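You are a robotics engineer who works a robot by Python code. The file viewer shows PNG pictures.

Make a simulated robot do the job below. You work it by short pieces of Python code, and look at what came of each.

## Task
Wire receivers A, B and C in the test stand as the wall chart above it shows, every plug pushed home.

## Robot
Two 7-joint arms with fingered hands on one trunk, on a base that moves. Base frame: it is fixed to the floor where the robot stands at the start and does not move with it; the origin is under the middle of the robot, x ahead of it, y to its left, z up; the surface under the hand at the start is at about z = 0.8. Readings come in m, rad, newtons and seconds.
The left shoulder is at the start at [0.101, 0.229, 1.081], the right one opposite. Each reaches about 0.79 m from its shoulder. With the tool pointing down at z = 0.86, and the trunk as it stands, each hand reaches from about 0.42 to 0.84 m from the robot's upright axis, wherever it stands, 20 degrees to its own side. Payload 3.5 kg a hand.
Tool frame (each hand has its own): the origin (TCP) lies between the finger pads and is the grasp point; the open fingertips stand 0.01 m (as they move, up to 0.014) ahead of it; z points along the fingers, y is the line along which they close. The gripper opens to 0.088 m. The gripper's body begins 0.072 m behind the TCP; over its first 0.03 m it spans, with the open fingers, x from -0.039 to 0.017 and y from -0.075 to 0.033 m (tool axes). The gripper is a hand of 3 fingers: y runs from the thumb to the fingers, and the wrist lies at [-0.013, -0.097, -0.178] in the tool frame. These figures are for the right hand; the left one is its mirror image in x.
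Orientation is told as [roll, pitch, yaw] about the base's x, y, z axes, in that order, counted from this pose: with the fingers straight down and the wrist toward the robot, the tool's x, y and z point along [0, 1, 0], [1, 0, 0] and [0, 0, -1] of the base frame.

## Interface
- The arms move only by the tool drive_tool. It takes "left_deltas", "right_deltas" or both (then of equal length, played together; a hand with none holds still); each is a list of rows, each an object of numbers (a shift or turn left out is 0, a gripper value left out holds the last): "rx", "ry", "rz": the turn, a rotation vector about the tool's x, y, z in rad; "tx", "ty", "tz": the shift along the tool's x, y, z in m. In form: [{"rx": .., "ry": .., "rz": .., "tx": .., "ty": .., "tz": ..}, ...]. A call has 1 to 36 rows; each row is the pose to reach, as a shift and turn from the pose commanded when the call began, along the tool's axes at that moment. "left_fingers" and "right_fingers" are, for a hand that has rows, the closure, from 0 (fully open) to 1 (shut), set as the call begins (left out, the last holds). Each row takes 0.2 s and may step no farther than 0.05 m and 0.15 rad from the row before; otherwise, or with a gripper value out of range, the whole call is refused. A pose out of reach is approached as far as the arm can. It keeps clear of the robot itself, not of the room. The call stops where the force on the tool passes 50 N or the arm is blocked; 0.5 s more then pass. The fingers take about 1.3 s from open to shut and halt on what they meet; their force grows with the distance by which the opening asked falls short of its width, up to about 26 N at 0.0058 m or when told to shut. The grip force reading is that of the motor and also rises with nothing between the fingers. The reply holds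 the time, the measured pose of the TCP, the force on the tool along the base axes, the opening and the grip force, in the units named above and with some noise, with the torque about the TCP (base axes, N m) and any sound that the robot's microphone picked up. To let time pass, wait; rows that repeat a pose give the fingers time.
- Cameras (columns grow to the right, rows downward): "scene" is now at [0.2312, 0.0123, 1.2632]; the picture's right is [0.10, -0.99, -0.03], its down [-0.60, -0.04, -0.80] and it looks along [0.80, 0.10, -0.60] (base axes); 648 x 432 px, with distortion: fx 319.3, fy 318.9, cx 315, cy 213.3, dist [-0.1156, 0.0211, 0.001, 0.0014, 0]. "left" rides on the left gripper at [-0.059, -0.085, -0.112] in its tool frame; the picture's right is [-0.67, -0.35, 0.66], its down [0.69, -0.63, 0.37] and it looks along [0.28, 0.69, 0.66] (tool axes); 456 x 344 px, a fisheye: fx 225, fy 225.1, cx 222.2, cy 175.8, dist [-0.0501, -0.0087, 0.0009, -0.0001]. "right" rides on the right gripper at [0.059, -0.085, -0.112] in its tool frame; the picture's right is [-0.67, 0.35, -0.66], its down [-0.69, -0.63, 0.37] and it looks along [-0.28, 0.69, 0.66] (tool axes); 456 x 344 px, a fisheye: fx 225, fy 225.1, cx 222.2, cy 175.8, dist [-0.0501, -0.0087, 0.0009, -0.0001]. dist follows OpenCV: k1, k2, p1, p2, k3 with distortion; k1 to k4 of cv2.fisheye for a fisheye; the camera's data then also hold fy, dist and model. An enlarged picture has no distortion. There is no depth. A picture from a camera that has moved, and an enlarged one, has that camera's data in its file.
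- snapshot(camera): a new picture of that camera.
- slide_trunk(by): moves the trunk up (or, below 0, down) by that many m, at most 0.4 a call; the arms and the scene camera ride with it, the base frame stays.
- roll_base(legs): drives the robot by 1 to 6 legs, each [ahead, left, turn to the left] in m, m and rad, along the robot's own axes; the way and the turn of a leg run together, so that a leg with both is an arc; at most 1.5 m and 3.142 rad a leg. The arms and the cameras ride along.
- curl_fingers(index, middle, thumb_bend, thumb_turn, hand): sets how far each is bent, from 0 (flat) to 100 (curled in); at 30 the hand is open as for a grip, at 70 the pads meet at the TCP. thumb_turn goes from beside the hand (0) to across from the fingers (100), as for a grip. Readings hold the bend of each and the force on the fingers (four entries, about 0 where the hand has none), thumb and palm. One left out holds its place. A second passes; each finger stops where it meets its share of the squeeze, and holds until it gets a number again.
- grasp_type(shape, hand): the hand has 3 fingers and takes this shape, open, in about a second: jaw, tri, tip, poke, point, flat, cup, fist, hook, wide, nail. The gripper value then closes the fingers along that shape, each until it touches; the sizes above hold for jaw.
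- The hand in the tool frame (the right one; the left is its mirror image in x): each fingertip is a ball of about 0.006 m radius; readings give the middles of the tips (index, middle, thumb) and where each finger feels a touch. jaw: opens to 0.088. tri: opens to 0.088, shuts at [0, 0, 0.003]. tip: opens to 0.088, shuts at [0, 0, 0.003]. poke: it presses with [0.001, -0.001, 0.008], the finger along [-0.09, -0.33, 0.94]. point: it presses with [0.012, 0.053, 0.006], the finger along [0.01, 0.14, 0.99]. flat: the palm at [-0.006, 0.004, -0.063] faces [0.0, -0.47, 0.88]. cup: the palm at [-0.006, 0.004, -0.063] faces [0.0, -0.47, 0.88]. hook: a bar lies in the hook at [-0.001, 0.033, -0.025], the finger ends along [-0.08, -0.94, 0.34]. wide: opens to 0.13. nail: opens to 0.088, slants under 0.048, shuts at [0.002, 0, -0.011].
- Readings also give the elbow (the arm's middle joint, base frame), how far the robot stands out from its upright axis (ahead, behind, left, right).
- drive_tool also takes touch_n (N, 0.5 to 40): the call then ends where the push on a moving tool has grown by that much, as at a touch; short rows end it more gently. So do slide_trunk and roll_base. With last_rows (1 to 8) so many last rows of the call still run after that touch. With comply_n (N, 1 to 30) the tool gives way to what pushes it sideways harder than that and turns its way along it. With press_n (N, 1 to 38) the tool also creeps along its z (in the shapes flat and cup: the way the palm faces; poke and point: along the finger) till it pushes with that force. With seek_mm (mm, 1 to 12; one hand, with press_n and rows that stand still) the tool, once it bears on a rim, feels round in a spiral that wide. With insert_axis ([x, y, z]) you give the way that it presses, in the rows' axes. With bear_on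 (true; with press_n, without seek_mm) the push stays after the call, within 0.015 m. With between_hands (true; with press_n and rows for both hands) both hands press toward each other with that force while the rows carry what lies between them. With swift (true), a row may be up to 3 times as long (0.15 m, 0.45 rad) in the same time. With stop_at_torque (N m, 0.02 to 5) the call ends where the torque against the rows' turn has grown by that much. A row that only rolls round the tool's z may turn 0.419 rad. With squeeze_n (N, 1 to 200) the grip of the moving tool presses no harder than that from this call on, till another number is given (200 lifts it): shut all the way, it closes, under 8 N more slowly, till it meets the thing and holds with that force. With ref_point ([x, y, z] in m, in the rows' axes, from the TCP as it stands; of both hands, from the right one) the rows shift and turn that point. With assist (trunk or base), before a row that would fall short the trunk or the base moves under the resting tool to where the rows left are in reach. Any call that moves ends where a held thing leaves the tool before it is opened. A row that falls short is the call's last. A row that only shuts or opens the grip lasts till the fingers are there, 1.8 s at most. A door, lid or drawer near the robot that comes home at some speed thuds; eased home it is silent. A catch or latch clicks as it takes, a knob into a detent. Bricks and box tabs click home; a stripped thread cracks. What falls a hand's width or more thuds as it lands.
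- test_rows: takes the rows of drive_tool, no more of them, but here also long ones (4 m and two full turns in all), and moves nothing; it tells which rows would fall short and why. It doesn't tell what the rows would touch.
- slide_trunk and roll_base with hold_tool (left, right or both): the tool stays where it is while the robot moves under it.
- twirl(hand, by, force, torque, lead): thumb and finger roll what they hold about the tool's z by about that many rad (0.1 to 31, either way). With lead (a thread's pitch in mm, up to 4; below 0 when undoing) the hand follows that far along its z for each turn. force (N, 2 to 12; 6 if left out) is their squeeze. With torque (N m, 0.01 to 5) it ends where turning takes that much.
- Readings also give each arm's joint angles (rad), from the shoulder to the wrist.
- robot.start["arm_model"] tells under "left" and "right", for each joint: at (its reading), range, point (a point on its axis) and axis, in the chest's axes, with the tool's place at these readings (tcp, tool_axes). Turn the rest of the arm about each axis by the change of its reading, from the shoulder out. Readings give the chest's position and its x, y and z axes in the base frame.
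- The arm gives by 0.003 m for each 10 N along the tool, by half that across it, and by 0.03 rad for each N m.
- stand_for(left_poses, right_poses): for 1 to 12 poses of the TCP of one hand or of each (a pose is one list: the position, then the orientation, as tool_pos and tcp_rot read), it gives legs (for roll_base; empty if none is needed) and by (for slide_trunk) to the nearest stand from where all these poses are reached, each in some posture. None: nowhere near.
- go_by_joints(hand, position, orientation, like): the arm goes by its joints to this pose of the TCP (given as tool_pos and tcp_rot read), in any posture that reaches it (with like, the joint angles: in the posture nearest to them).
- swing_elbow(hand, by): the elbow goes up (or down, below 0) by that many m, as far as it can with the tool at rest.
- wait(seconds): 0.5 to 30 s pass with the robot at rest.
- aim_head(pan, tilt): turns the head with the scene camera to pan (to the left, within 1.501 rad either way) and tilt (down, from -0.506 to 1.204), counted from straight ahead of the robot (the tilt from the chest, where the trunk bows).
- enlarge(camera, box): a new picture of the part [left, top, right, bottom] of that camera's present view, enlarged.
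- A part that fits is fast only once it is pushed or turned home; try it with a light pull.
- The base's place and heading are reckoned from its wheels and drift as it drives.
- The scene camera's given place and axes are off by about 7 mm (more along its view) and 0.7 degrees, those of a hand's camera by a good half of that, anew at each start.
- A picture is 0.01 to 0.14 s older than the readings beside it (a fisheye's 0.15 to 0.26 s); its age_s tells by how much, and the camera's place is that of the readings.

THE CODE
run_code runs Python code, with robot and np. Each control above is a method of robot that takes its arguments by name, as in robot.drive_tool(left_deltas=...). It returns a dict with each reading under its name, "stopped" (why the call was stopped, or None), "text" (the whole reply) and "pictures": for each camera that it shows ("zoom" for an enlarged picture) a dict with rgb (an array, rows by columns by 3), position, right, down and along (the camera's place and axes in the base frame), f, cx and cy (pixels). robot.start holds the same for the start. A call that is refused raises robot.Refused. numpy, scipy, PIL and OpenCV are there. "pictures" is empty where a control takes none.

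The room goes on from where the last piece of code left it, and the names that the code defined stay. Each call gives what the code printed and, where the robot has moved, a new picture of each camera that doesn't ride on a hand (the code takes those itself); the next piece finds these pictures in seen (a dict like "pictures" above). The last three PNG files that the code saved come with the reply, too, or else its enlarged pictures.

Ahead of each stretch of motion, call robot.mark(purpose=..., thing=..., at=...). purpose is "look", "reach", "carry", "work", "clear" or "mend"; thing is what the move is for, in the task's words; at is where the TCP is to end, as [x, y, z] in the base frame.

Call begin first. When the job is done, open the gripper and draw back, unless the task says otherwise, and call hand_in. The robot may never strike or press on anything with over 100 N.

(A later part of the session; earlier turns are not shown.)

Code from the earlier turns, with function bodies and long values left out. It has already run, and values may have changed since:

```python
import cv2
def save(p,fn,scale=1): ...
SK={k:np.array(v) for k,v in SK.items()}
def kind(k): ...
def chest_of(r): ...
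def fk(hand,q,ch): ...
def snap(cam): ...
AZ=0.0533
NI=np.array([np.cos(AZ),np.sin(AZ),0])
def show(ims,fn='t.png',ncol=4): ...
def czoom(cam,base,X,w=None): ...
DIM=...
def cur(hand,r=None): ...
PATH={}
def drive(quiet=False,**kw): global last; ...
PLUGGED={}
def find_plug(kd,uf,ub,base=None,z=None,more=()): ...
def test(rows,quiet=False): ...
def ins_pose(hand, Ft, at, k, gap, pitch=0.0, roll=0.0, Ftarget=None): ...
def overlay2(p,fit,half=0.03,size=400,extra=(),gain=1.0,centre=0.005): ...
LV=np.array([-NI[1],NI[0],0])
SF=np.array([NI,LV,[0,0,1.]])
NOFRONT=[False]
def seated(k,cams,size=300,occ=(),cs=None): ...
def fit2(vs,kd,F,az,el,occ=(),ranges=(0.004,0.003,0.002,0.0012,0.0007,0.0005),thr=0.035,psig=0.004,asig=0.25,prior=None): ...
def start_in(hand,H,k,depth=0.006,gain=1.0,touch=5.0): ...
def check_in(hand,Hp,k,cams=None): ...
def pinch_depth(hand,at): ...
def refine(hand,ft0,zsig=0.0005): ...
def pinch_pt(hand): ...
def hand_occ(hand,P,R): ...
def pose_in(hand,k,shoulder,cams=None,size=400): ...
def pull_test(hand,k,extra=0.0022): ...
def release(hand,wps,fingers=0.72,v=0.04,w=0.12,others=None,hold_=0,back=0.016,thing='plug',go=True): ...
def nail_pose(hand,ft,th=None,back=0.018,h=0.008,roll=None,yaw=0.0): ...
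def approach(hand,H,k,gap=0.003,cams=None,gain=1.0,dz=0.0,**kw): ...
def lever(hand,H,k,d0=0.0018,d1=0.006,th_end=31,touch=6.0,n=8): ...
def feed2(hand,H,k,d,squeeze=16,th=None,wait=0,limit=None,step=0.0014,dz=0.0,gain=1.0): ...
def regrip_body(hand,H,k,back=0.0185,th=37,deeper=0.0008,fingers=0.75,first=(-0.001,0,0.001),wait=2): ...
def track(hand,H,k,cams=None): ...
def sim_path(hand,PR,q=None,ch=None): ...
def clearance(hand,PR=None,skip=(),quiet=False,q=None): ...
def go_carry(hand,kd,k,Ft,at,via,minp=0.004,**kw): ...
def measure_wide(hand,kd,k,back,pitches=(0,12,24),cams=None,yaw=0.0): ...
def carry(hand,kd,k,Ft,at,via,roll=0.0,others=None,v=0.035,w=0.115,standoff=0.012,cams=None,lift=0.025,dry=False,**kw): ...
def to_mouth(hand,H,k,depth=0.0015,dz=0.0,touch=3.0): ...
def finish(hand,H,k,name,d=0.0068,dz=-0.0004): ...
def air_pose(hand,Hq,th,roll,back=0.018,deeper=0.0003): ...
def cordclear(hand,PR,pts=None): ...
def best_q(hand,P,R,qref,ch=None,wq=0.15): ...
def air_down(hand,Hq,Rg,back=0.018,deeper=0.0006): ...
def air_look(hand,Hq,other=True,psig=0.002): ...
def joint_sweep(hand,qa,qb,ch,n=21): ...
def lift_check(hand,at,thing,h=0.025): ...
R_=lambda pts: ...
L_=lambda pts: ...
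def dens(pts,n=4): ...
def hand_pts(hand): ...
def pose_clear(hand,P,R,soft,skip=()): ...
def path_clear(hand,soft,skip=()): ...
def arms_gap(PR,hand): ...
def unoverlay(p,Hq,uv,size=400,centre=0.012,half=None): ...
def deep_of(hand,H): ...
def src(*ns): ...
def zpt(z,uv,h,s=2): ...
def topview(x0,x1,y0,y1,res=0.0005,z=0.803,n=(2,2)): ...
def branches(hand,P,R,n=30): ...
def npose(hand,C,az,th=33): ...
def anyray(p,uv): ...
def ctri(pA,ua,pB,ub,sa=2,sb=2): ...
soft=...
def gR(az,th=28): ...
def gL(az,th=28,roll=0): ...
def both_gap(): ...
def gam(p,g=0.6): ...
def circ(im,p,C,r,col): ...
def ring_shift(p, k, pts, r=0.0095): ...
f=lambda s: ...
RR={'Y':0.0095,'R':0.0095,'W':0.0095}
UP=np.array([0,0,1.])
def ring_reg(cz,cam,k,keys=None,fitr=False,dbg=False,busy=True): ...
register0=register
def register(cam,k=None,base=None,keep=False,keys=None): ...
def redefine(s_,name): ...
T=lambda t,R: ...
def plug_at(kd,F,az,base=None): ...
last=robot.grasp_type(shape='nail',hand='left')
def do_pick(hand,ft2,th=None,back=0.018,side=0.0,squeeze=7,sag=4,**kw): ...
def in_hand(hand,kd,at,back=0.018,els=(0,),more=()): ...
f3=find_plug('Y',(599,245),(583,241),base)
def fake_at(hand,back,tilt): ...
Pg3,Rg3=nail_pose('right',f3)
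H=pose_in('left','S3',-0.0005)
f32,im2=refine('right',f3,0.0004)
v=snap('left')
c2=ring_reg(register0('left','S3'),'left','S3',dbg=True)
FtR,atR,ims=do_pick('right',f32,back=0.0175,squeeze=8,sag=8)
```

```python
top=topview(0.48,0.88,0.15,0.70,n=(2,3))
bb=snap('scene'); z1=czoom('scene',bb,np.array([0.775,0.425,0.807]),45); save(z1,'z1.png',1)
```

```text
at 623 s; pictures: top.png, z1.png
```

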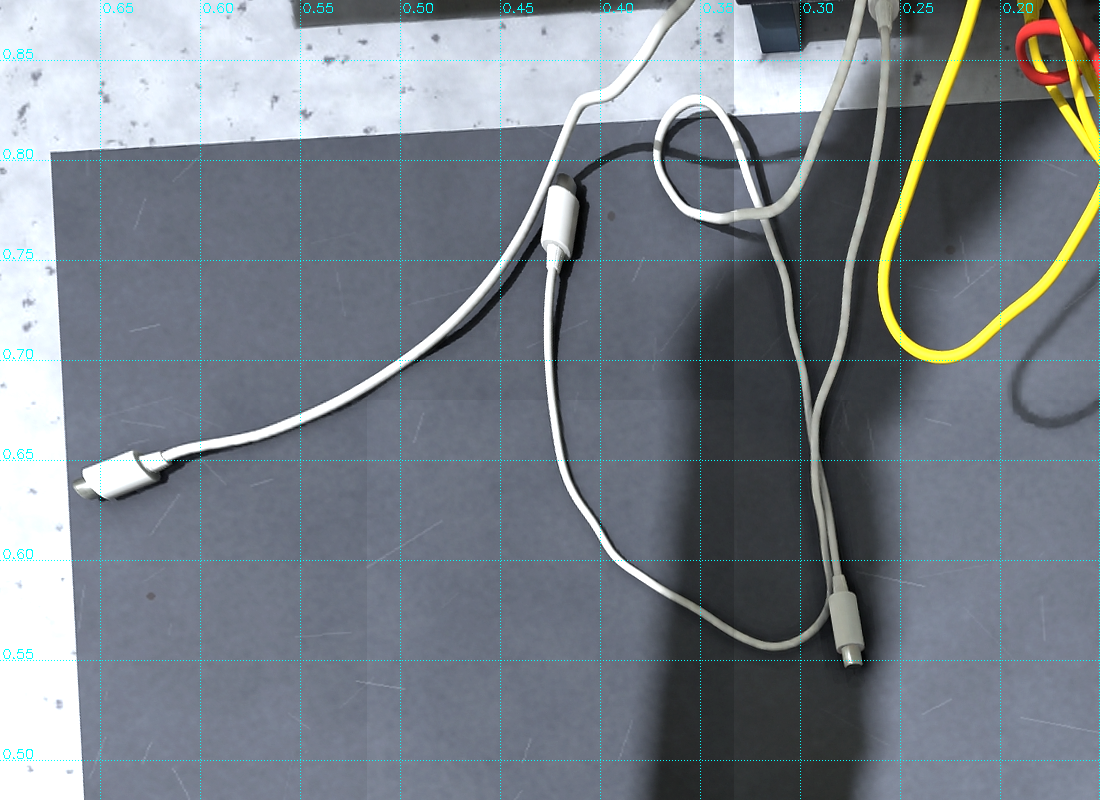

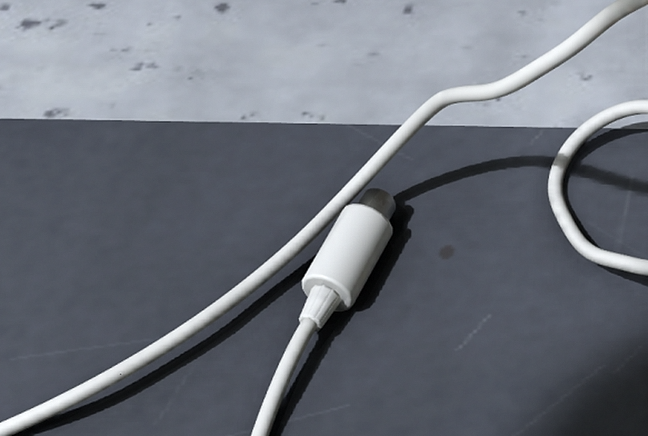

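```python
soft['Y1']=dens([SK['S3']-NI*0.036,(0.76,0.175,1.06),(0.72,0.17,1.0),(0.68,0.175,0.93),(0.64,0.2,0.89),(0.63,0.24,0.89),(0.66,0.25,0.89),(0.71,0.22,0.92),(0.76,0.19,0.975),SK['AV']-NI*0.036])
FtR,atR=fake_at('right',0.019,23)
Pi,Ri=ins_pose('right',FtR,atR,'S2',DIM['Y']['Lp']+0.012); Pi=Pi+[0,0,-0.002]
wR=[((0.69,-0.19,0.865),gR(-92,32)),((0.635,-0.04,0.965),gR(-50,29)),((0.645,0.11,1.06),gR(-12,26)),((0.705,0.22,1.105),gR(2,24)),(Pi-NI*0.03+[0,0,0.022],Ri),(Pi-NI*0.008+[0,0,0.004],Ri),(Pi,Ri)]
RhL=gL(0,12); HK=np.array([0.605,0.347,0.8003]); cN=np.array([-0.002,-0.001,-0.011])
wL=[((0.775,0.195,1.11),gL(2,28)),((0.68,0.32,1.10),gL(0,24)),((0.615,0.39,0.98),gL(0,16)),(HK+[0,0.008,0.075]-RhL@cN,RhL),(HK+[0,0,0.028]-RhL@cN,RhL)]
rows=release('left',wL,v=0.034,w=0.11,others={'right':wR},hold_=2)
test(rows); clearance('right'); clearance('left',skip=('S3',)); print(path_clear('right',soft),path_clear('left',{k:v for k,v in soft.items()},skip=('S3',)),both_gap())
print({k:round(x*1e3) for k,x in pose_clear('right',Pi+NI*0.026+[0,0,0.002],Ri,soft).items()})
```

```text
{'left_deltas': 29, 'right_deltas': 29} every row is in reach
right clear {'table': (0.034, 0, 8), 'panel': (0.036, 24, 8), 'plug': (0.01, 24, (8, 'S3'))} ik err 0.0 q end [ 1.78  0.51 -0.55  1.12  1.91 -1.78 -0.25]
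left clear {'table': (0.026, 24, 8), 'panel': (0.015, 0, 7), 'plug': (0.064, 0, (8, 'S1'))} ik err 0.0 q end [ 1.66  1.35 -1.57  2.18 -1.6   0.65  2.36]
{'panel': 33, 'mat': 30, 'plug': 7, 'S1': 7, 'R2': 96, 'W1': 77, 'R1': 64, 'AR': 103, 'Y1': 9} {'panel': 13, 'mat': 21, 'plug': 59, 'S1': 59, 'R2': 184, 'W1': 100, 'R1': 270, 'AR': 93, 'Y1': 13} 0.15782074584410932
{'panel': 7, 'mat': 268, 'plug': 4, 'S1': 13, 'R2': 231, 'W1': 85, 'R1': 299, 'AR': 105, 'Y1': 13}
at 623 s; pictures: scene
```

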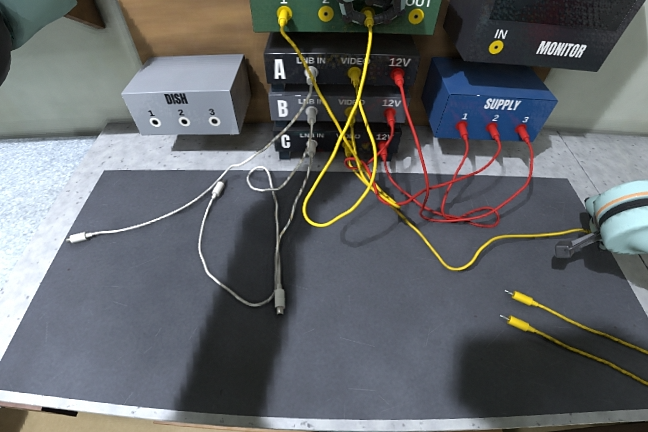

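```python
robot.mark(purpose='carry',thing='yellow plug for SELECTOR 2',at=Pi.tolist())
r=drive(**rows,left_fingers=0.75); print(r['right_fingertips'],r['right_finger forces'])
CAMSEL=['right','scene']
if not r['stopped']:
    H=measure_wide('right','Y','S2',0.019,pitches=(2,12,24)); show(H['ims']); print(deep_of('right',H),register('right','S2').info)
```

```text
t=630.0 stopped=None
 L P[0.6083, 0.3441, 0.8169] rot[0.208, -0.001, -1.572] F[0.4, 0.1, -0.8] w=0.0227 g=0.1 q[1.75, 1.32, -1.7, 2.18, -1.59, 0.58, 2.4] el[0.45, 0.67, 1.11]
 R P[0.8138, 0.2349, 1.064] rot[-0.401, 0.002, 1.621] F[0.5, -0.1, -1.0] w=0.0063 g=3.0 q[1.82, 0.6, -0.73, 1.15, 2.0, -1.63, -0.3] el[0.59, -0.05, 1.1]
 left_mean force: [-0.05, -0.06, 0.15] | right_mean force: [-0.12, 0.04, 0.05] | right_touch: [[0.003, 0.0034, -0.0091], -, [0.0021, -0.0079, -0.0109]] | left joints allow a turn about the tool's z of: [4.363, 0.0] | right joints allow a turn about the tool's z of: [2.443, -0.524]
[[0.0026, 0.008, -0.0108], [-0.0074, -0.0015, -0.0454], [0.0015, -0.012, -0.0104]] [4.1, 0.1, 0.1, 0.0, 4.1, 0.0]
shoulder [-24.9    1.59  -4.14] tip [-11.29   2.1   -5.62] yaw,pitch [ 2.1 -6.2] [36, 24] 1.0 sd [0.19 0.06 0.07] [0.2 0.2]
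  back 18.1 depth angles [20.0, -2.0]
0.4 right[] d=[0. 0. 0.] res=-1.0 rings {'S2': 0, 'S3': 33, 'S1': 0, 'AL': 32, 'AV': 34} shift [-1.5 -2.  -0.9] r-0.02
at 630 s; pictures: scene, t.png
```

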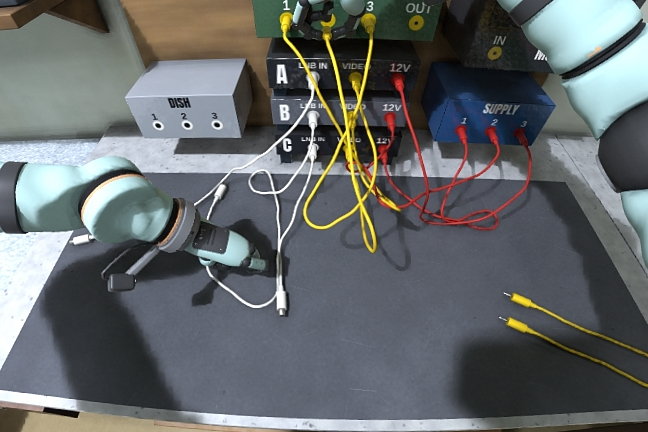

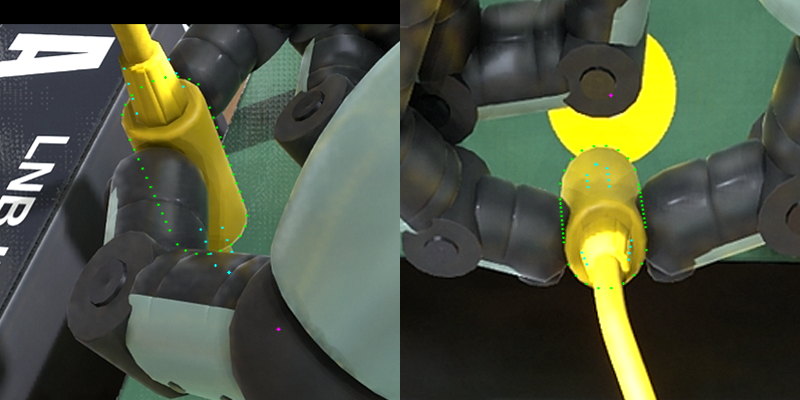

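```python
H=approach('right',H,'S2',gap=0.003,gain=0.9); ims=H['ims']; print(deep_of('right',H),register('right','S2').info)
ims+=seated('S3',None,cs=[register('right','S3'),register('scene','S3')],size=400); show(ims,ncol=2)
```

```text
approach err [-0.5  1.2  0.7] None [ 1.8   0.62 -0.73  1.22  1.88 -1.56 -0.3 ] [4.0, 0.0, 0.1, 0.0, 4.2, 0.1]
shoulder [-16.82  -0.25  -0.09] tip [-3.12 -0.22 -0.27] yaw,pitch [ 0.1 -0.8] [33, 19] 0.98 sd [0.18 0.09 0.07] [0.3 0.2]
  back 18.5 depth angles [7.0, -2.0]
-0.5 right[] d=[0. 0. 0.] res=-1.0 rings {'S3': 33, 'S1': 6, 'AL': 31, 'AV': 35} shift [-1.8 -0.6 -0.5] r-0.02
S3 shoulder [-1.21 -0.6  -0.01] tip [12.48 -1.01  0.11] yaw,pitch [-1.7  0.5] [42, 29] 0.73 sd [0.25 0.06 0.12] [0.2 0.4]
at 631 s; pictures: scene, t.png
```

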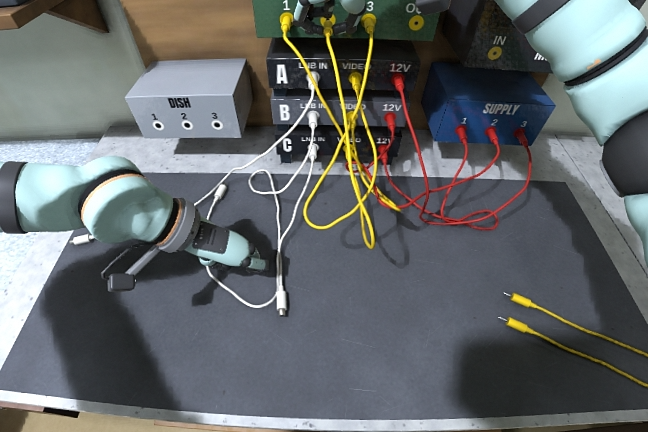

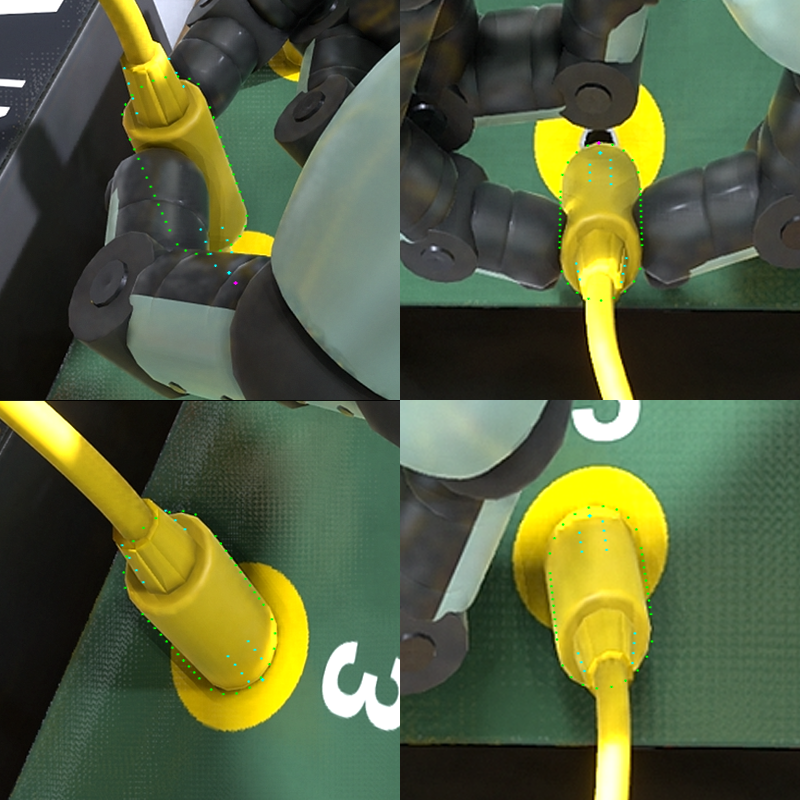

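```python
Hp=start_in('right',H,'S2',depth=0.007); H=check_in('right',Hp,'S2'); show(H['ims']); print(deep_of('right',H),(H['F']-pinch_pt('right'))@H['a'],pinch_depth('right',cur('right')[1].T@H['a']))
```

```text
start_in moved [ 7.8  0.4 -0.5] wanted [10.1  0.3 -0.2] None F [-3.9  1.  -0.3] [7.5, 0.0, 0.1, 0.0, 6.9, 0.0] None
shoulder [-10.53   0.67   0.15] tip [ 3.15  0.15 -0.04] yaw,pitch [-2.2 -0.8] [31, 19] 0.88 sd [0.3  0.13 0.1 ] [0.4 0.3]
-0.3 0.01788716323749019 [8.0, 10.0]
at 634 s; pictures: scene, t.png
```

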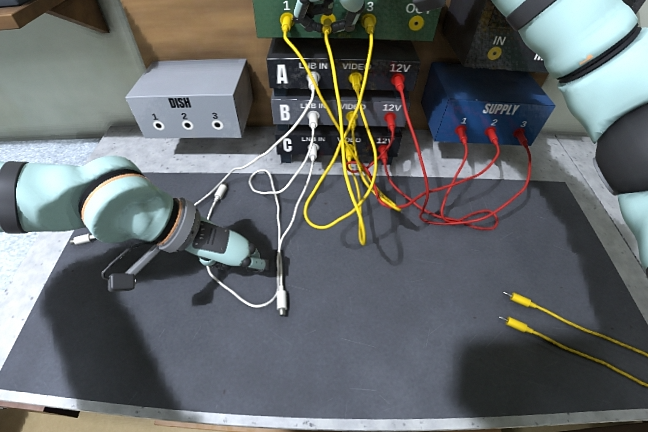

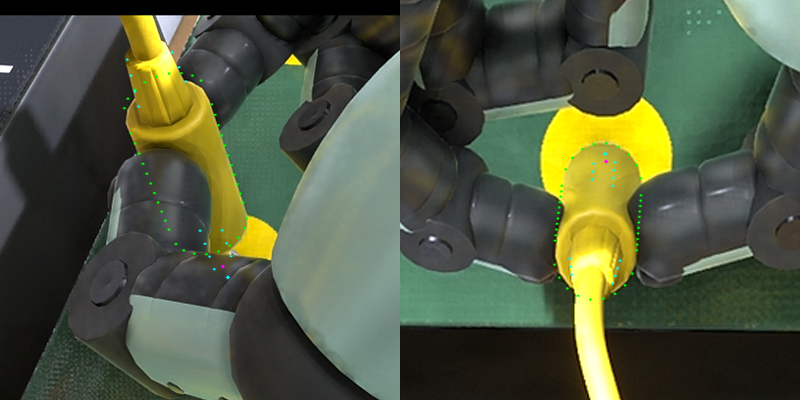

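```python
H=feed2('right',H,'S2',0.007,squeeze=17,wait=1,dz=-0.0008); show(H['ims']); print(deep_of('right',H))
```

```text
feed: lat [-1.4 -0.4] moved [ 5.  -2.3  0. ] None F [-10.2   2.3  -2.7] [20.9, 0.0, 0.0, 0.0, 17.5, 0.1]  None
shoulder [-5.24  0.57  0.54] tip [8.46 0.7  0.14] yaw,pitch [ 0.6 -1.7] [34, 23] 0.96 sd [0.19 0.09 0.07] [0.3 0.2]
  pinch 18.2 behind shoulder; depth angles [22.0, 4.0]
0.3
at 636 s; pictures: scene, t.png
```

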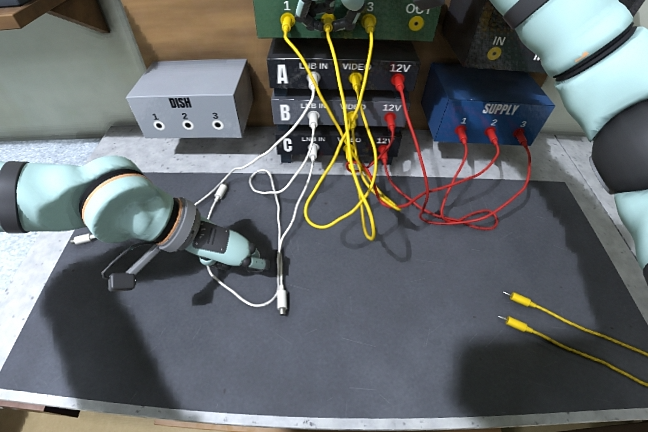

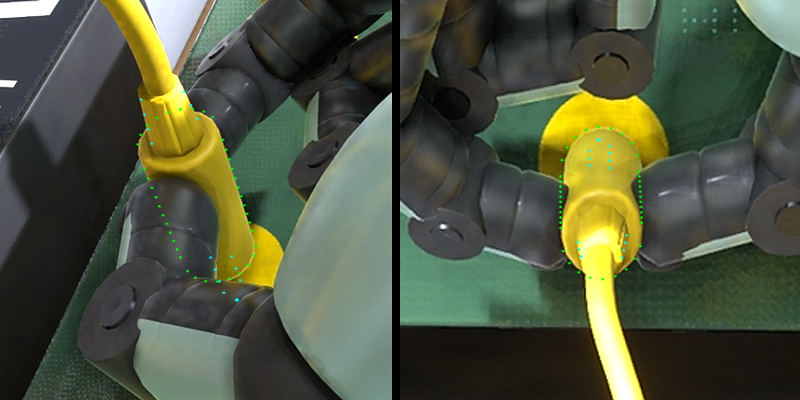

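```python
H=finish('right',H,'S2','Y3b',d=0.009,dz=-0.0004); print(deep_of('right',H),'S2' in PLUGGED)
```

```text
feed: lat [-0.4 -1.1] moved [ 6.7  1.1 -1.7] None F [-18.2  -0.4  -3.6] [26.3, 0.0, 0.1, 0.0, 24.5, 0.0] SNAP snap
shoulder [-0.23  0.24 -0.22] tip [13.46  0.07 -0.56] yaw,pitch [-0.7 -1.4] [35, 25] 0.88 sd [0.19 0.09 0.09] [0.3 0.3]
  pinch 16.4 behind shoulder; depth angles [19.0, 32.0]
pull: pre 5.6 cmd 9.6 moved [-1.5 -0.7 -0.2] F [ 2.1 -1.4  0.5] [14.6, 0.0, 0.1, 0.0, 16.5, 0.1] None
shoulder [-2.47 -0.31  0.24] tip [11.21 -1.08  0.32] yaw,pitch [-3.2  0.3] [35, 32] 0.82 sd [0.31 0.06 0.1 ] [0.2 0.3]
  pinch 15.9 behind shoulder; depth angles [-1.0, 35.0]
1.9 True
at 640 s; pictures: scene, t.png
```

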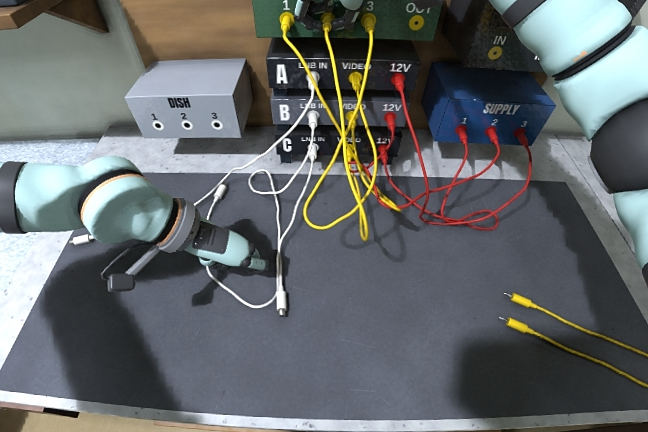

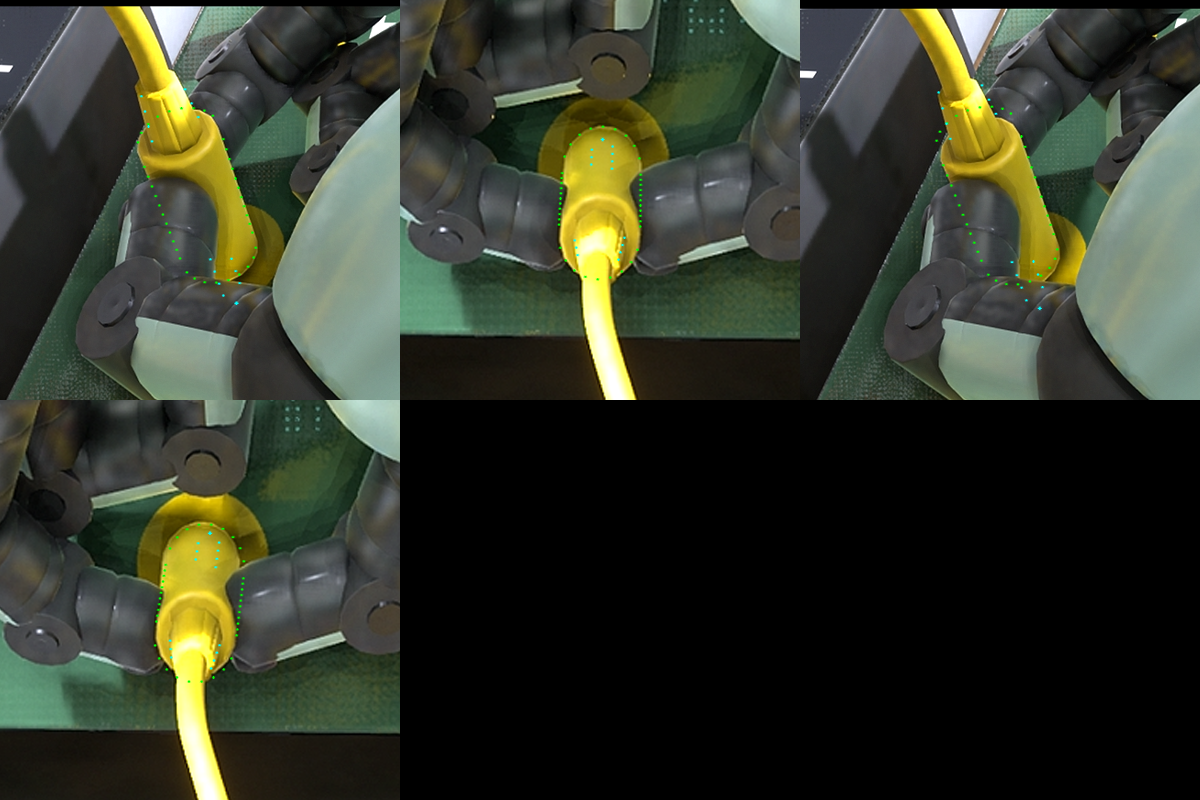

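```python
base=snap('scene'); f4a=find_plug('Y',(510,294),(527,301),base); f4b=find_plug('Y',(505,320),(523,327),base); show([f4a['im'],f4b['im']])
print('sep',(f4a['F']-f4b['F'])@np.cross(UP,f4a['a']),(f4a['F']-f4b['F'])@f4a['a'])
ch=chest_of(last)
for az in (66,100,130,160,190,230):
    print(az,{k:v[:2] for k,v in branches('right',*npose('right',(0.575,-0.08,0.807),az,31),n=20).items() if v[0]>0.02})
for k in ('MI','SO'): print(k,{k:v[:2] for k,v in branches('right',*npose('right',SK[k]-NI*0.018,3,28),n=20).items() if v[0]>0.02})
```

```text
Y F [ 0.5959 -0.0627  0.8063] az 65.8 [56] 1.0
Y F [ 0.5576 -0.0456  0.8063] az 65.6 [56] 1.0
sep -0.041901092184366474 0.00011407835454985051
66 {'+n': (0.68, [0.56, 1.38, -0.42, 1.84, -1.52, 1.84, 0.15])}
100 {'+n': (0.78, [1.52, 1.42, -1.61, 1.73, -1.42, 1.93, -0.48]), '-n': (0.23, [1.84, -0.17, 2.04, 1.72, -0.91, -2.63, 2.64]), '+p': (0.28, [2.0, -0.07, 2.29, 1.72, 0.2, 2.28, -2.32])}
130 {'+n': (0.72, [1.72, 1.26, -1.82, 1.72, -1.7, 2.14, -0.9]), '-n': (0.16, [2.02, -0.24, 2.26, 1.71, -1.6, -2.0, 2.02]), '+p': (0.18, [2.09, -0.17, 2.38, 1.71, 0.19, 1.89, -2.33])}
160 {'+n': (0.36, [1.63, 1.18, -1.64, 1.83, -2.25, 2.5, -1.35]), '-n': (0.05, [2.22, -0.31, 2.52, 1.81, -2.08, -1.46, 1.62])}
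190 {}
230 {'+n': (0.16, [1.98, 1.09, -2.1, 2.32, -2.7, 2.17, -1.66]), '-p': (0.03, [2.33, 0.81, -2.53, 2.31, 1.82, -1.59, 2.83])}
MI {'+n': (1.14, [1.78, 1.2, -1.16, 1.17, -1.36, 1.35, 1.38]), '-p': (0.71, [1.43, 0.71, 0.01, 1.15, 1.99, -2.16, -0.55]), '-n': (0.05, [2.47, 1.05, -2.51, 1.16, -2.71, -1.07, -1.68]), '+p': (0.13, [1.99, 0.09, 1.55, 1.17, 1.34, 2.73, -0.25])}
SO {'-n': (0.09, [2.56, 0.84, -2.47, 1.19, -2.73, -0.93, -1.52]), '+n': (1.03, [1.94, 0.99, -1.21, 1.2, -1.45, 1.27, 1.69]), '+p': (0.26, [2.13, -0.14, 1.57, 1.2, 1.53, 2.45, 0.17]), '-p': (0.37, [1.61, 0.23, 0.37, 1.18, 1.6, -2.49, -0.32])}
at 640 s; pictures: t.png
```

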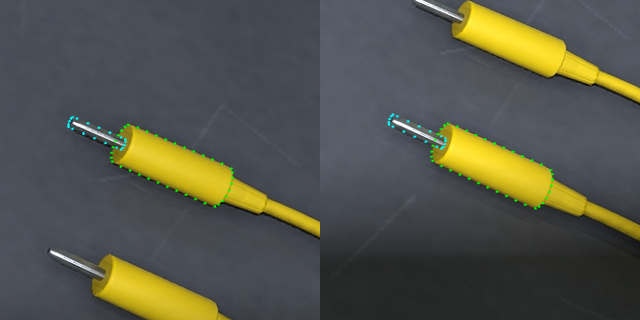

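```python
soft['Y3']=dens([SK['S2']-NI*0.036,(0.76,0.228,1.06),(0.72,0.215,1.0),(0.67,0.195,0.93),(0.63,0.175,0.88),(0.66,0.17,0.83),(0.75,0.18,0.83)])
Pg4,Rg4=nail_pose('right',f4a); Pend=Pg4+[0,0,0.035]
def sweep_clear(hand,qa,qb,ch,n=31):
    out={}; far=0
    for f in np.linspace(0,1,n):
        p,R,Jp,_=fk(hand,qa+(qb-qa)*f,ch)
        for k,v in pose_clear(hand,p,R,soft).items(): out[k]=min(out.get(k,9),v)
    return {k:round(v*1e3) for k,v in out.items()}
for W in [((0.64,-0.02,1.03),20),((0.60,-0.08,1.0),30),((0.66,0.04,1.08),10)]:
    wR=[((0.775,0.228,1.115),gR(3,28)),((0.70,0.15,1.11),gR(6,27)),(W[0],gR(W[1],26))]
    rows=release('right',wR,v=0.042,w=0.125); ok=test(rows,quiet=True); qa=sim_path('right',PATH['right'])[-1,:7]
    for qref in ([1.2,1.4,-1.2,1.84,-1.4,1.7,0.0],[0.7,1.38,-0.55,1.84,-1.5,1.8,0.15]):
        qb,el=best_q('right',Pend,Rg4,np.array(qref)); S=joint_sweep('right',qa,qb,ch)
        print(W,ok,np.round(qa,2),np.round(qb,2),'min z %.3f max panel %.3f y %.2f..%.2f'%(S[:,4].min(),S[:,5].max(),S[:,6].min(),S[:,7].max()),sweep_clear('right',qa,qb,ch))
print(path_clear('right',soft,skip=('S2',)))
```

```text
((0.64, -0.02, 1.03), 20) True [ 0.99  1.4  -0.11  1.97  2.63 -1.72 -0.61] [ 0.99  1.6  -0.95  1.83 -1.17  1.65  0.07] min z 0.839 max panel -0.041 y -0.31..0.03 {'panel': 38, 'mat': 35, 'plug': 115, 'S1': 103, 'R2': 66, 'W1': 224, 'R1': 52, 'AR': 89, 'Y1': 124, 'Y3': 158}
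((0.64, -0.02, 1.03), 20) True [ 0.99  1.4  -0.11  1.97  2.63 -1.72 -0.61] [ 0.67  1.46 -0.48  1.82 -1.4   1.83  0.14] min z 0.839 max panel -0.046 y -0.32..0.03 {'panel': 43, 'mat': 35, 'plug': 133, 'S1': 116, 'R2': 77, 'W1': 243, 'R1': 61, 'AR': 110, 'Y1': 138, 'Y3': 167}
((0.6, -0.08, 1.0), 30) True [ 0.59  1.4   0.25  1.97  2.86 -1.96 -0.78] [ 1.    1.61 -0.97  1.83 -1.16  1.64  0.07] min z 0.839 max panel -0.042 y -0.32..0.02 {'panel': 40, 'mat': 35, 'plug': 112, 'S1': 106, 'R2': 65, 'W1': 234, 'R1': 50, 'AR': 91, 'Y1': 135, 'Y3': 162}
((0.6, -0.08, 1.0), 30) True [ 0.59  1.4   0.25  1.97  2.86 -1.96 -0.78] [ 0.67  1.45 -0.48  1.82 -1.41  1.84  0.14] min z 0.839 max panel -0.050 y -0.32..0.01 {'panel': 47, 'mat': 35, 'plug': 128, 'S1': 122, 'R2': 79, 'W1': 256, 'R1': 61, 'AR': 114, 'Y1': 151, 'Y3': 173}
((0.66, 0.04, 1.08), 10) True [ 1.39  1.3  -0.37  1.95  2.46 -1.69 -0.26] [ 1.07  1.62 -1.05  1.84 -1.13  1.62  0.06] min z 0.839 max panel -0.038 y -0.31..0.07 {'panel': 35, 'mat': 35, 'plug': 111, 'S1': 96, 'R2': 61, 'W1': 205, 'R1': 49, 'AR': 79, 'Y1': 105, 'Y3': 148}
((0.66, 0.04, 1.08), 10) True [ 1.39  1.3  -0.37  1.95  2.46 -1.69 -0.26] [ 0.66  1.45 -0.47  1.82 -1.42  1.85  0.14] min z 0.839 max panel -0.043 y -0.31..0.07 {'panel': 41, 'mat': 35, 'plug': 127, 'S1': 109, 'R2': 73, 'W1': 223, 'R1': 59, 'AR': 102, 'Y1': 113, 'Y3': 160}
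{'panel': 17, 'mat': 279, 'plug': 8, 'S1': 17, 'R2': 181, 'W1': 94, 'R1': 220, 'AR': 112, 'Y1': 12, 'Y3': 13}
at 640 s; pictures: scene
```

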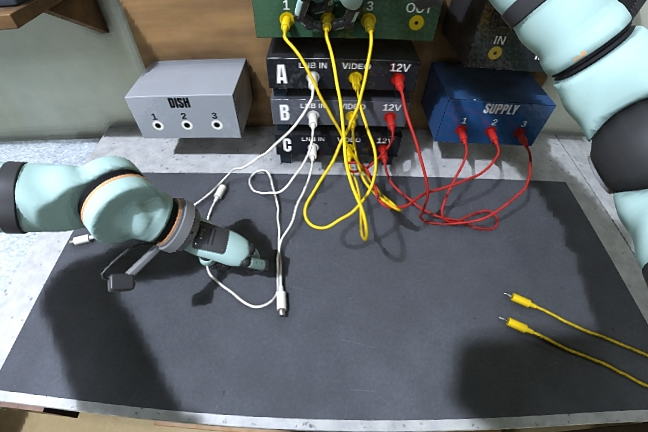

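```python
wR=[((0.775,0.228,1.115),gR(3,28)),((0.70,0.15,1.11),gR(6,27)),((0.64,-0.02,1.03),gR(20,26))]
rows=release('right',wR,v=0.042,w=0.125,others={'left':[(HK+[-0.003,0,0.0105]-RhL@cN,RhL)]},hold_=1); test(rows)
robot.mark(purpose='clear',thing='yellow plug in SELECTOR 2',at=[0.64,-0.02,1.03])
r=drive(**rows,right_fingers=0.76,left_fingers=0.97); print(r['left_fingertips'],pinch_pt('left'))
v=snap('right'); save(v,'r.png',2); v=snap('left'); save(v,'l.png',2)
```

```text
{'right_deltas': 15, 'left_deltas': 15} every row is in reach
t=644.3 stopped=None
 L P[0.6063, 0.3453, 0.8003] rot[0.208, -0.001, -1.572] F[0.2, 0.8, 0.4] w=0.0023 g=0.0 q[1.74, 1.31, -1.74, 2.17, -1.61, 0.53, 2.41] el[0.45, 0.66, 1.11]
 R P[0.6378, -0.02, 1.0296] rot[-0.449, 0.001, 1.921] F[-0.7, -0.2, 0.4] w=0.0220 g=0.1 q[0.98, 1.42, -0.1, 1.98, 2.64, -1.72, -0.6] el[0.42, -0.3, 1.05]
 left joints allow a turn about the tool's z of: [4.363, 0.0] | right joints allow a turn about the tool's z of: [2.793, -0.349]
[[-0.0024, 0.0074, -0.0108], [0.0063, -0.003, -0.0386], [-0.0017, -0.0077, -0.0109]] [0.6021 0.3455 0.8105]
at 644 s; pictures: scene, r.png, l.png
```

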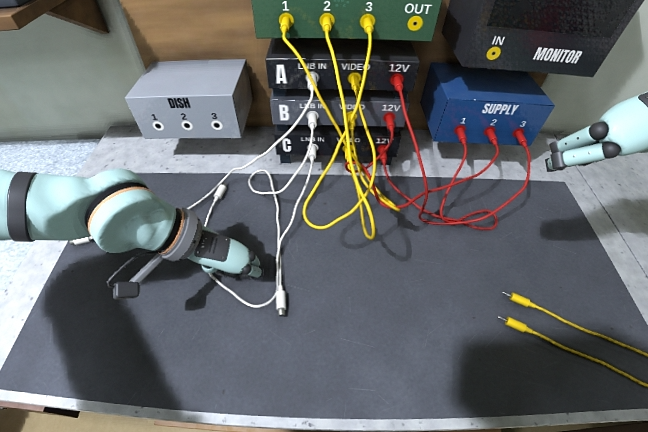

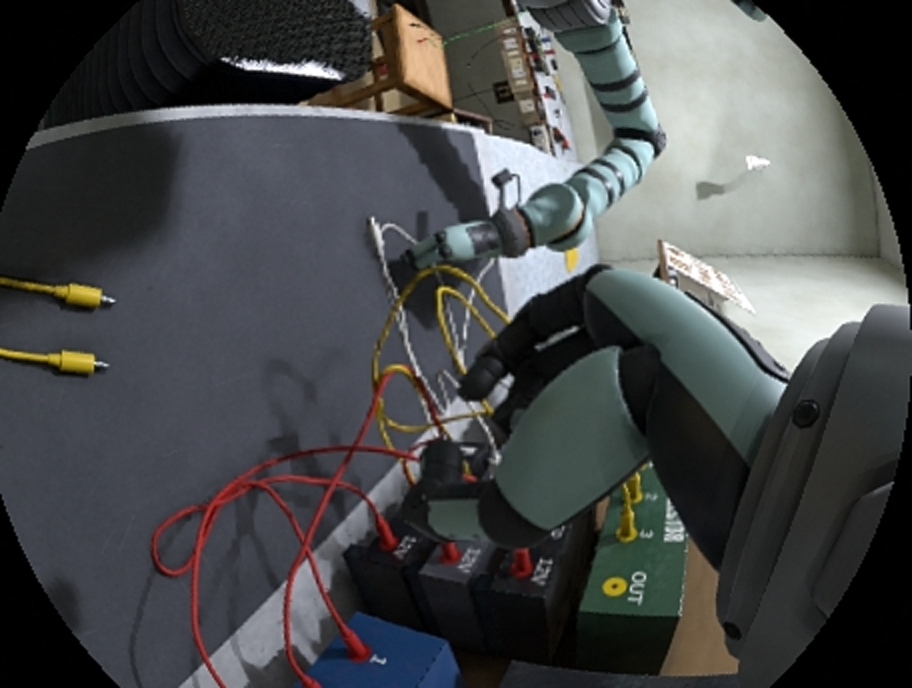

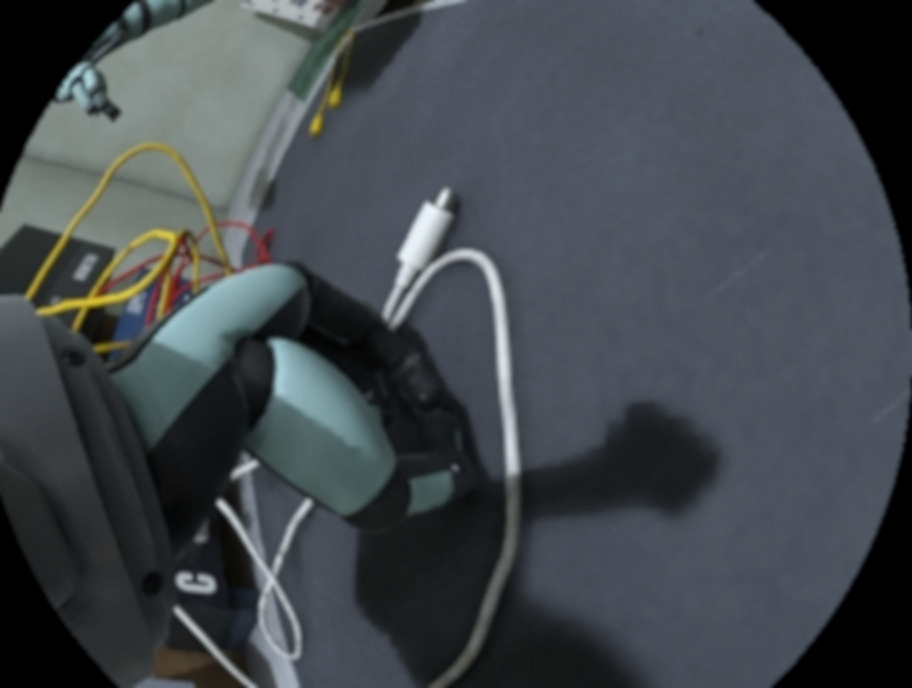

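```python
def gap_view(cam,k,size=300):
    # one side view: the ring fixes the socket, the plug is fitted on the ring's axis
    cz=ring_reg(register(cam,k),cam,k,keys=[k]); kd=kind(k); b=cz(SK[k],raw=True); L=np.linalg.norm(SK[k]-np.array(b['position']))
    p=cz(SK[k]-NI*0.012,max(0.03*b['f']/L,54 if cam=='scene' else 30)); occ=hand_occ('left',*cur('left'))+hand_occ('right',*cur('right')); out=[]
    def prior(x): return np.r_[(SF@(x[:3]-SK[k]))[1:]/0.00003,(x[3]-AZ)/0.012,x[4]/0.012]
    for nf in (True,False):
        NOFRONT[0]=nf
        try: H=fit2([p],kd,SK[k]-NI*0.0007,AZ,0,occ=occ,prior=prior,psig=0.003,ranges=(0.003,0.002,0.0012,0.0007))
        finally: NOFRONT[0]=False
        out.append((round((H['F']-SK[k])@NI*1e3,2),H['n'][0],round(H['inl'],2)))
    ang=np.degrees(np.arccos(abs((SK[k]-np.array(b['position']))@NI)/L)); print(k,cam,'dist %.2f angle %.0f'%(L,ang),out,cz.info.split('rings')[-1])
    t=np.linspace(0,2*np.pi,24,endpoint=False); ring=SK[k]+RR[kd]*(np.outer(np.cos(t),LV)+np.outer(np.sin(t),UP))
    return overlay2(p,H,size=size,half=0.024,centre=0.011,gain=1.0 if kd=='W' else 1.3,extra=list(ring))
show([gap_view('right',q,400) for q in ('P1','S3','S2','CR')],ncol=2)
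```

```text
P1 right dist 0.38 angle 38 [(np.float64(-2.74), 42, 1.0), (np.float64(-1.91), 58, 0.84)]  {'P1': 35} shift [ 0.4  0.1 -0.2] r+0.00
S3 right dist 0.43 angle 45 [(np.float64(-1.02), 46, 0.83), (np.float64(-0.7), 60, 0.8)]  {'S3': 35} shift [ 0.2  0.3 -0. ] r+0.00
S2 right dist 0.47 angle 50 [(np.float64(-0.31), 35, 0.94), (np.float64(-0.59), 47, 0.85)]  {'S2': 26} shift [ 0.3  0.4 -0. ] r+0.00
CR right dist 0.46 angle 50 [(np.float64(-2.18), 44, 0.95), (np.float64(-2.02), 64, 0.84)]  {'CR': 35} shift [ 1.6  1.5 -1.3] r+0.02
at 644 s; pictures: t.png
```

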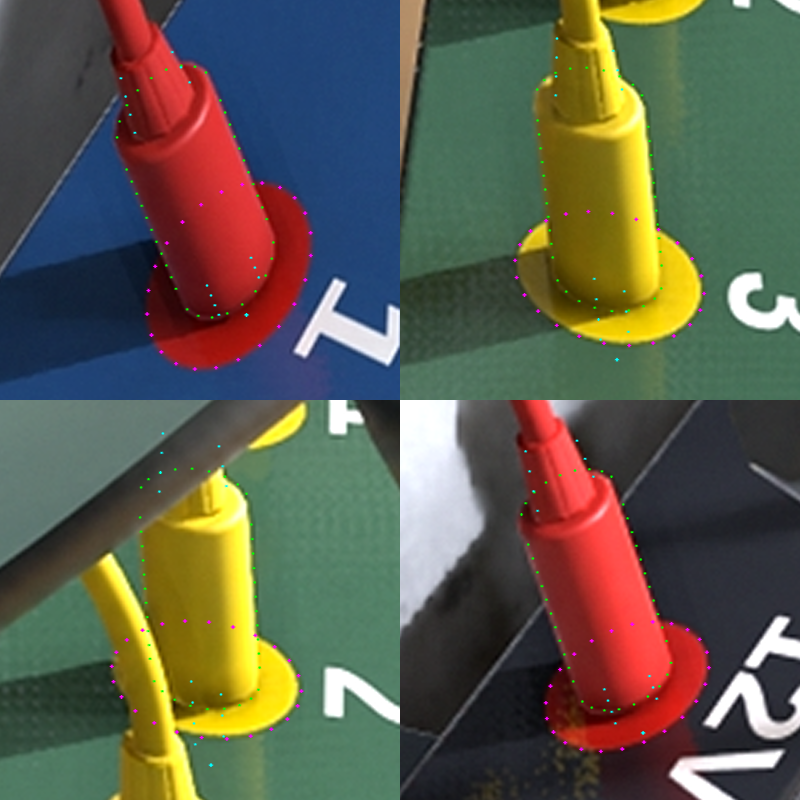

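```python
ims=[gap_view('scene',q,260) for q in ('P1','P2','P3','CR','BR','AR','CV','BV','AV','CL','BL','AL','S1','S2','S3')]; show(ims,ncol=5)
```

```text
P1 scene dist 0.62 angle 42 [(np.float64(-0.59), 42, 0.9), (np.float64(-1.03), 58, 0.86)]  {'P1': 35} shift [-0.1  0.1  0.1] r-0.00
P2 scene dist 0.65 angle 44 [(np.float64(-0.19), 42, 0.93), (np.float64(-0.36), 58, 0.83)]  {'P2': 34} shift [-0.9  0.5  0.7] r-0.01
P3 scene dist 0.67 angle 47 [(np.float64(-1.07), 44, 1.0), (np.float64(-0.87), 61, 0.89)]  {'P3': 35} shift [-0.2  0.1  0.2] r-0.00
CR scene dist 0.61 angle 41 [(np.float64(-1.92), 36, 0.72), (np.float64(-1.81), 47, 0.72)]  {'CR': 31} shift [ 1.6 -0.5 -1.7] r+0.03
BR scene dist 0.57 angle 36 [(np.float64(-1.12), 38, 0.92), (np.float64(-0.51), 50, 0.84)]  {'BR': 34} shift [-0.6  0.3  0.3] r-0.01
AR scene dist 0.53 angle 31 [(np.float64(1.82), 34, 0.5), (np.float64(-0.46), 51, 0.53)]  {'AR': 34} shift [ 2.4 -0.6 -1.4] r+0.03
CV scene dist 0.60 angle 40 [(np.float64(-0.35), 41, 0.8), (np.float64(-1.1), 51, 0.67)]  {'CV': 23} shift [ 0.3 -0.2 -0.3] r+0.00
BV scene dist 0.56 angle 35 [(np.float64(1.24), 33, 0.7), (np.float64(-0.39), 45, 0.69)]  {'BV': 19} shift [-0.5 -0.1  0.5] r-0.01
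AV scene dist 0.52 angle 29 [(np.float64(-0.51), 32, 0.53), (np.float64(-0.85), 41, 0.63)]  {'AV': 34} shift [ 0.9 -0.2 -0.6] r+0.01
CL scene dist 0.60 angle 40 [(np.float64(0.2), 32, 0.84), (np.float64(-0.19), 44, 0.84)]  {'CL': 28} shift [ 0.1 -0.  -0.1] r+0.00
BL scene dist 0.56 angle 35 [(np.float64(0.08), 38, 0.97), (np.float64(-0.74), 59, 0.97)]  {'BL': 32} shift [ 0.1  0.1 -0.2] r+0.00
AL scene dist 0.52 angle 28 [(np.float64(-0.58), 34, 0.94), (np.float64(-0.95), 53, 0.92)]  {'AL': 28} shift [ 0.1  0.  -0.1] r+0.00
S1 scene dist 0.49 angle 20 [(np.float64(-1.21), 29, 0.55), (np.float64(-1.45), 40, 0.62)]  {'S1': 34} shift [-3.1 -0.3  1.1] r-0.03
S2 scene dist 0.49 angle 19 [(np.float64(1.23), 25, 0.56), (np.float64(-0.72), 40, 0.7)]  {'S2': 34} shift [-2.   0.1  0.7] r-0.02
S3 scene dist 0.49 angle 21 [(np.float64(-2.05), 17, 0.53), (np.float64(-1.34), 26, 0.65)]  {'S3': 34} shift [-0.9  0.2  0.4] r-0.01
at 644 s; pictures: t.png
```

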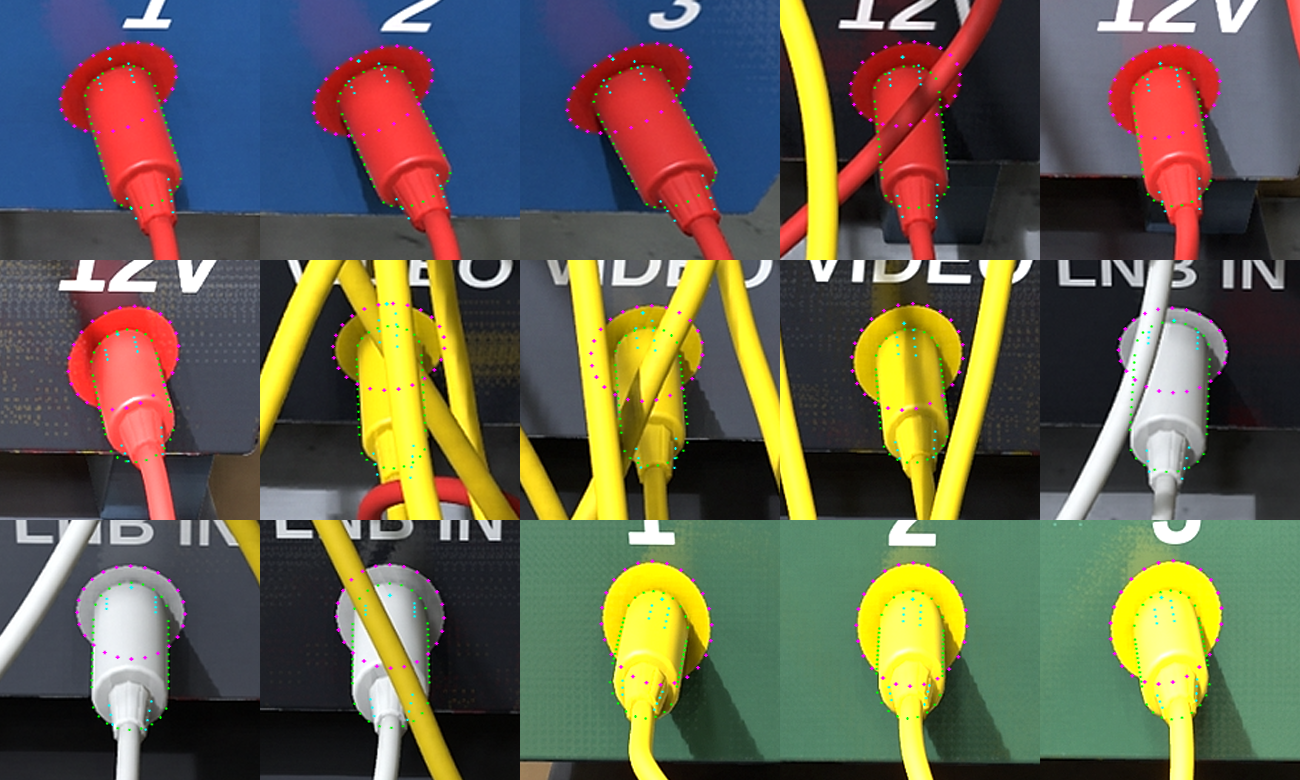

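```python
def gap2(k,cams,size=400,shrink=False):
    kd=kind(k); vs=[]
    for cam in cams:
        cz=ring_reg(register(cam,k),cam,k,keys=[k]); b=cz(SK[k],raw=True); L=np.linalg.norm(SK[k]-np.array(b['position']))
        vs.append(cz(SK[k]-NI*0.012,max(0.03*b['f']/L,54 if cam=='scene' else 30)))
    occ=hand_occ('left',*cur('left'))+hand_occ('right',*cur('right')); out=[]
    def prior(x): return np.r_[(SF@(x[:3]-SK[k]))[1:]/0.00015,(x[3]-AZ)/0.04,x[4]/0.04]
    for nf in (True,False):
        NOFRONT[0]=nf
        try: H=fit2(vs,kd,SK[k]-NI*0.0007,AZ,0,occ=occ,prior=prior,psig=0.003,ranges=(0.003,0.002,0.0012,0.0007))
        finally: NOFRONT[0]=False
        out.append('%s yaw %.1f pitch %.1f inl %.2f'%(np.round(SF@(H['F']-SK[k])*1e3,1),np.degrees(H['az']-AZ),np.degrees(H['el']),H['inl']))
    print(k,' | '.join(out)); return [overlay2(p,H,size=size,half=0.022,centre=0.011,gain=1.0 if kd=='W' else 1.3) for p in vs]
ims=[]
for q in ('P1','CR','S3'): ims+=gap2(q,['right','scene'])
show(ims,ncol=3)
cz=register('right','P1'); save(cz(SK['P1']-NI*0.006,20),'a.png',2); cz=register('right','CR'); save(cz(SK['CR']-NI*0.006,20),'b.png',2)
```

```text
P1 [-0.7  0.2 -0.1] yaw -2.1 pitch 3.4 inl 0.96 | [-0.9  0.3 -0.1] yaw -2.0 pitch 3.5 inl 0.80
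CR [-1.1  0.4 -0. ] yaw -1.5 pitch 3.3 inl 0.94 | [-1.4  0.5 -0.1] yaw -1.1 pitch 3.3 inl 0.93
S3 [-0.3  0.2 -0.1] yaw -0.8 pitch 1.4 inl 0.71 | [-0.2  0.2 -0.4] yaw -0.9 pitch 0.7 inl 0.62
at 644 s; pictures: t.png, a.png, b.png
```

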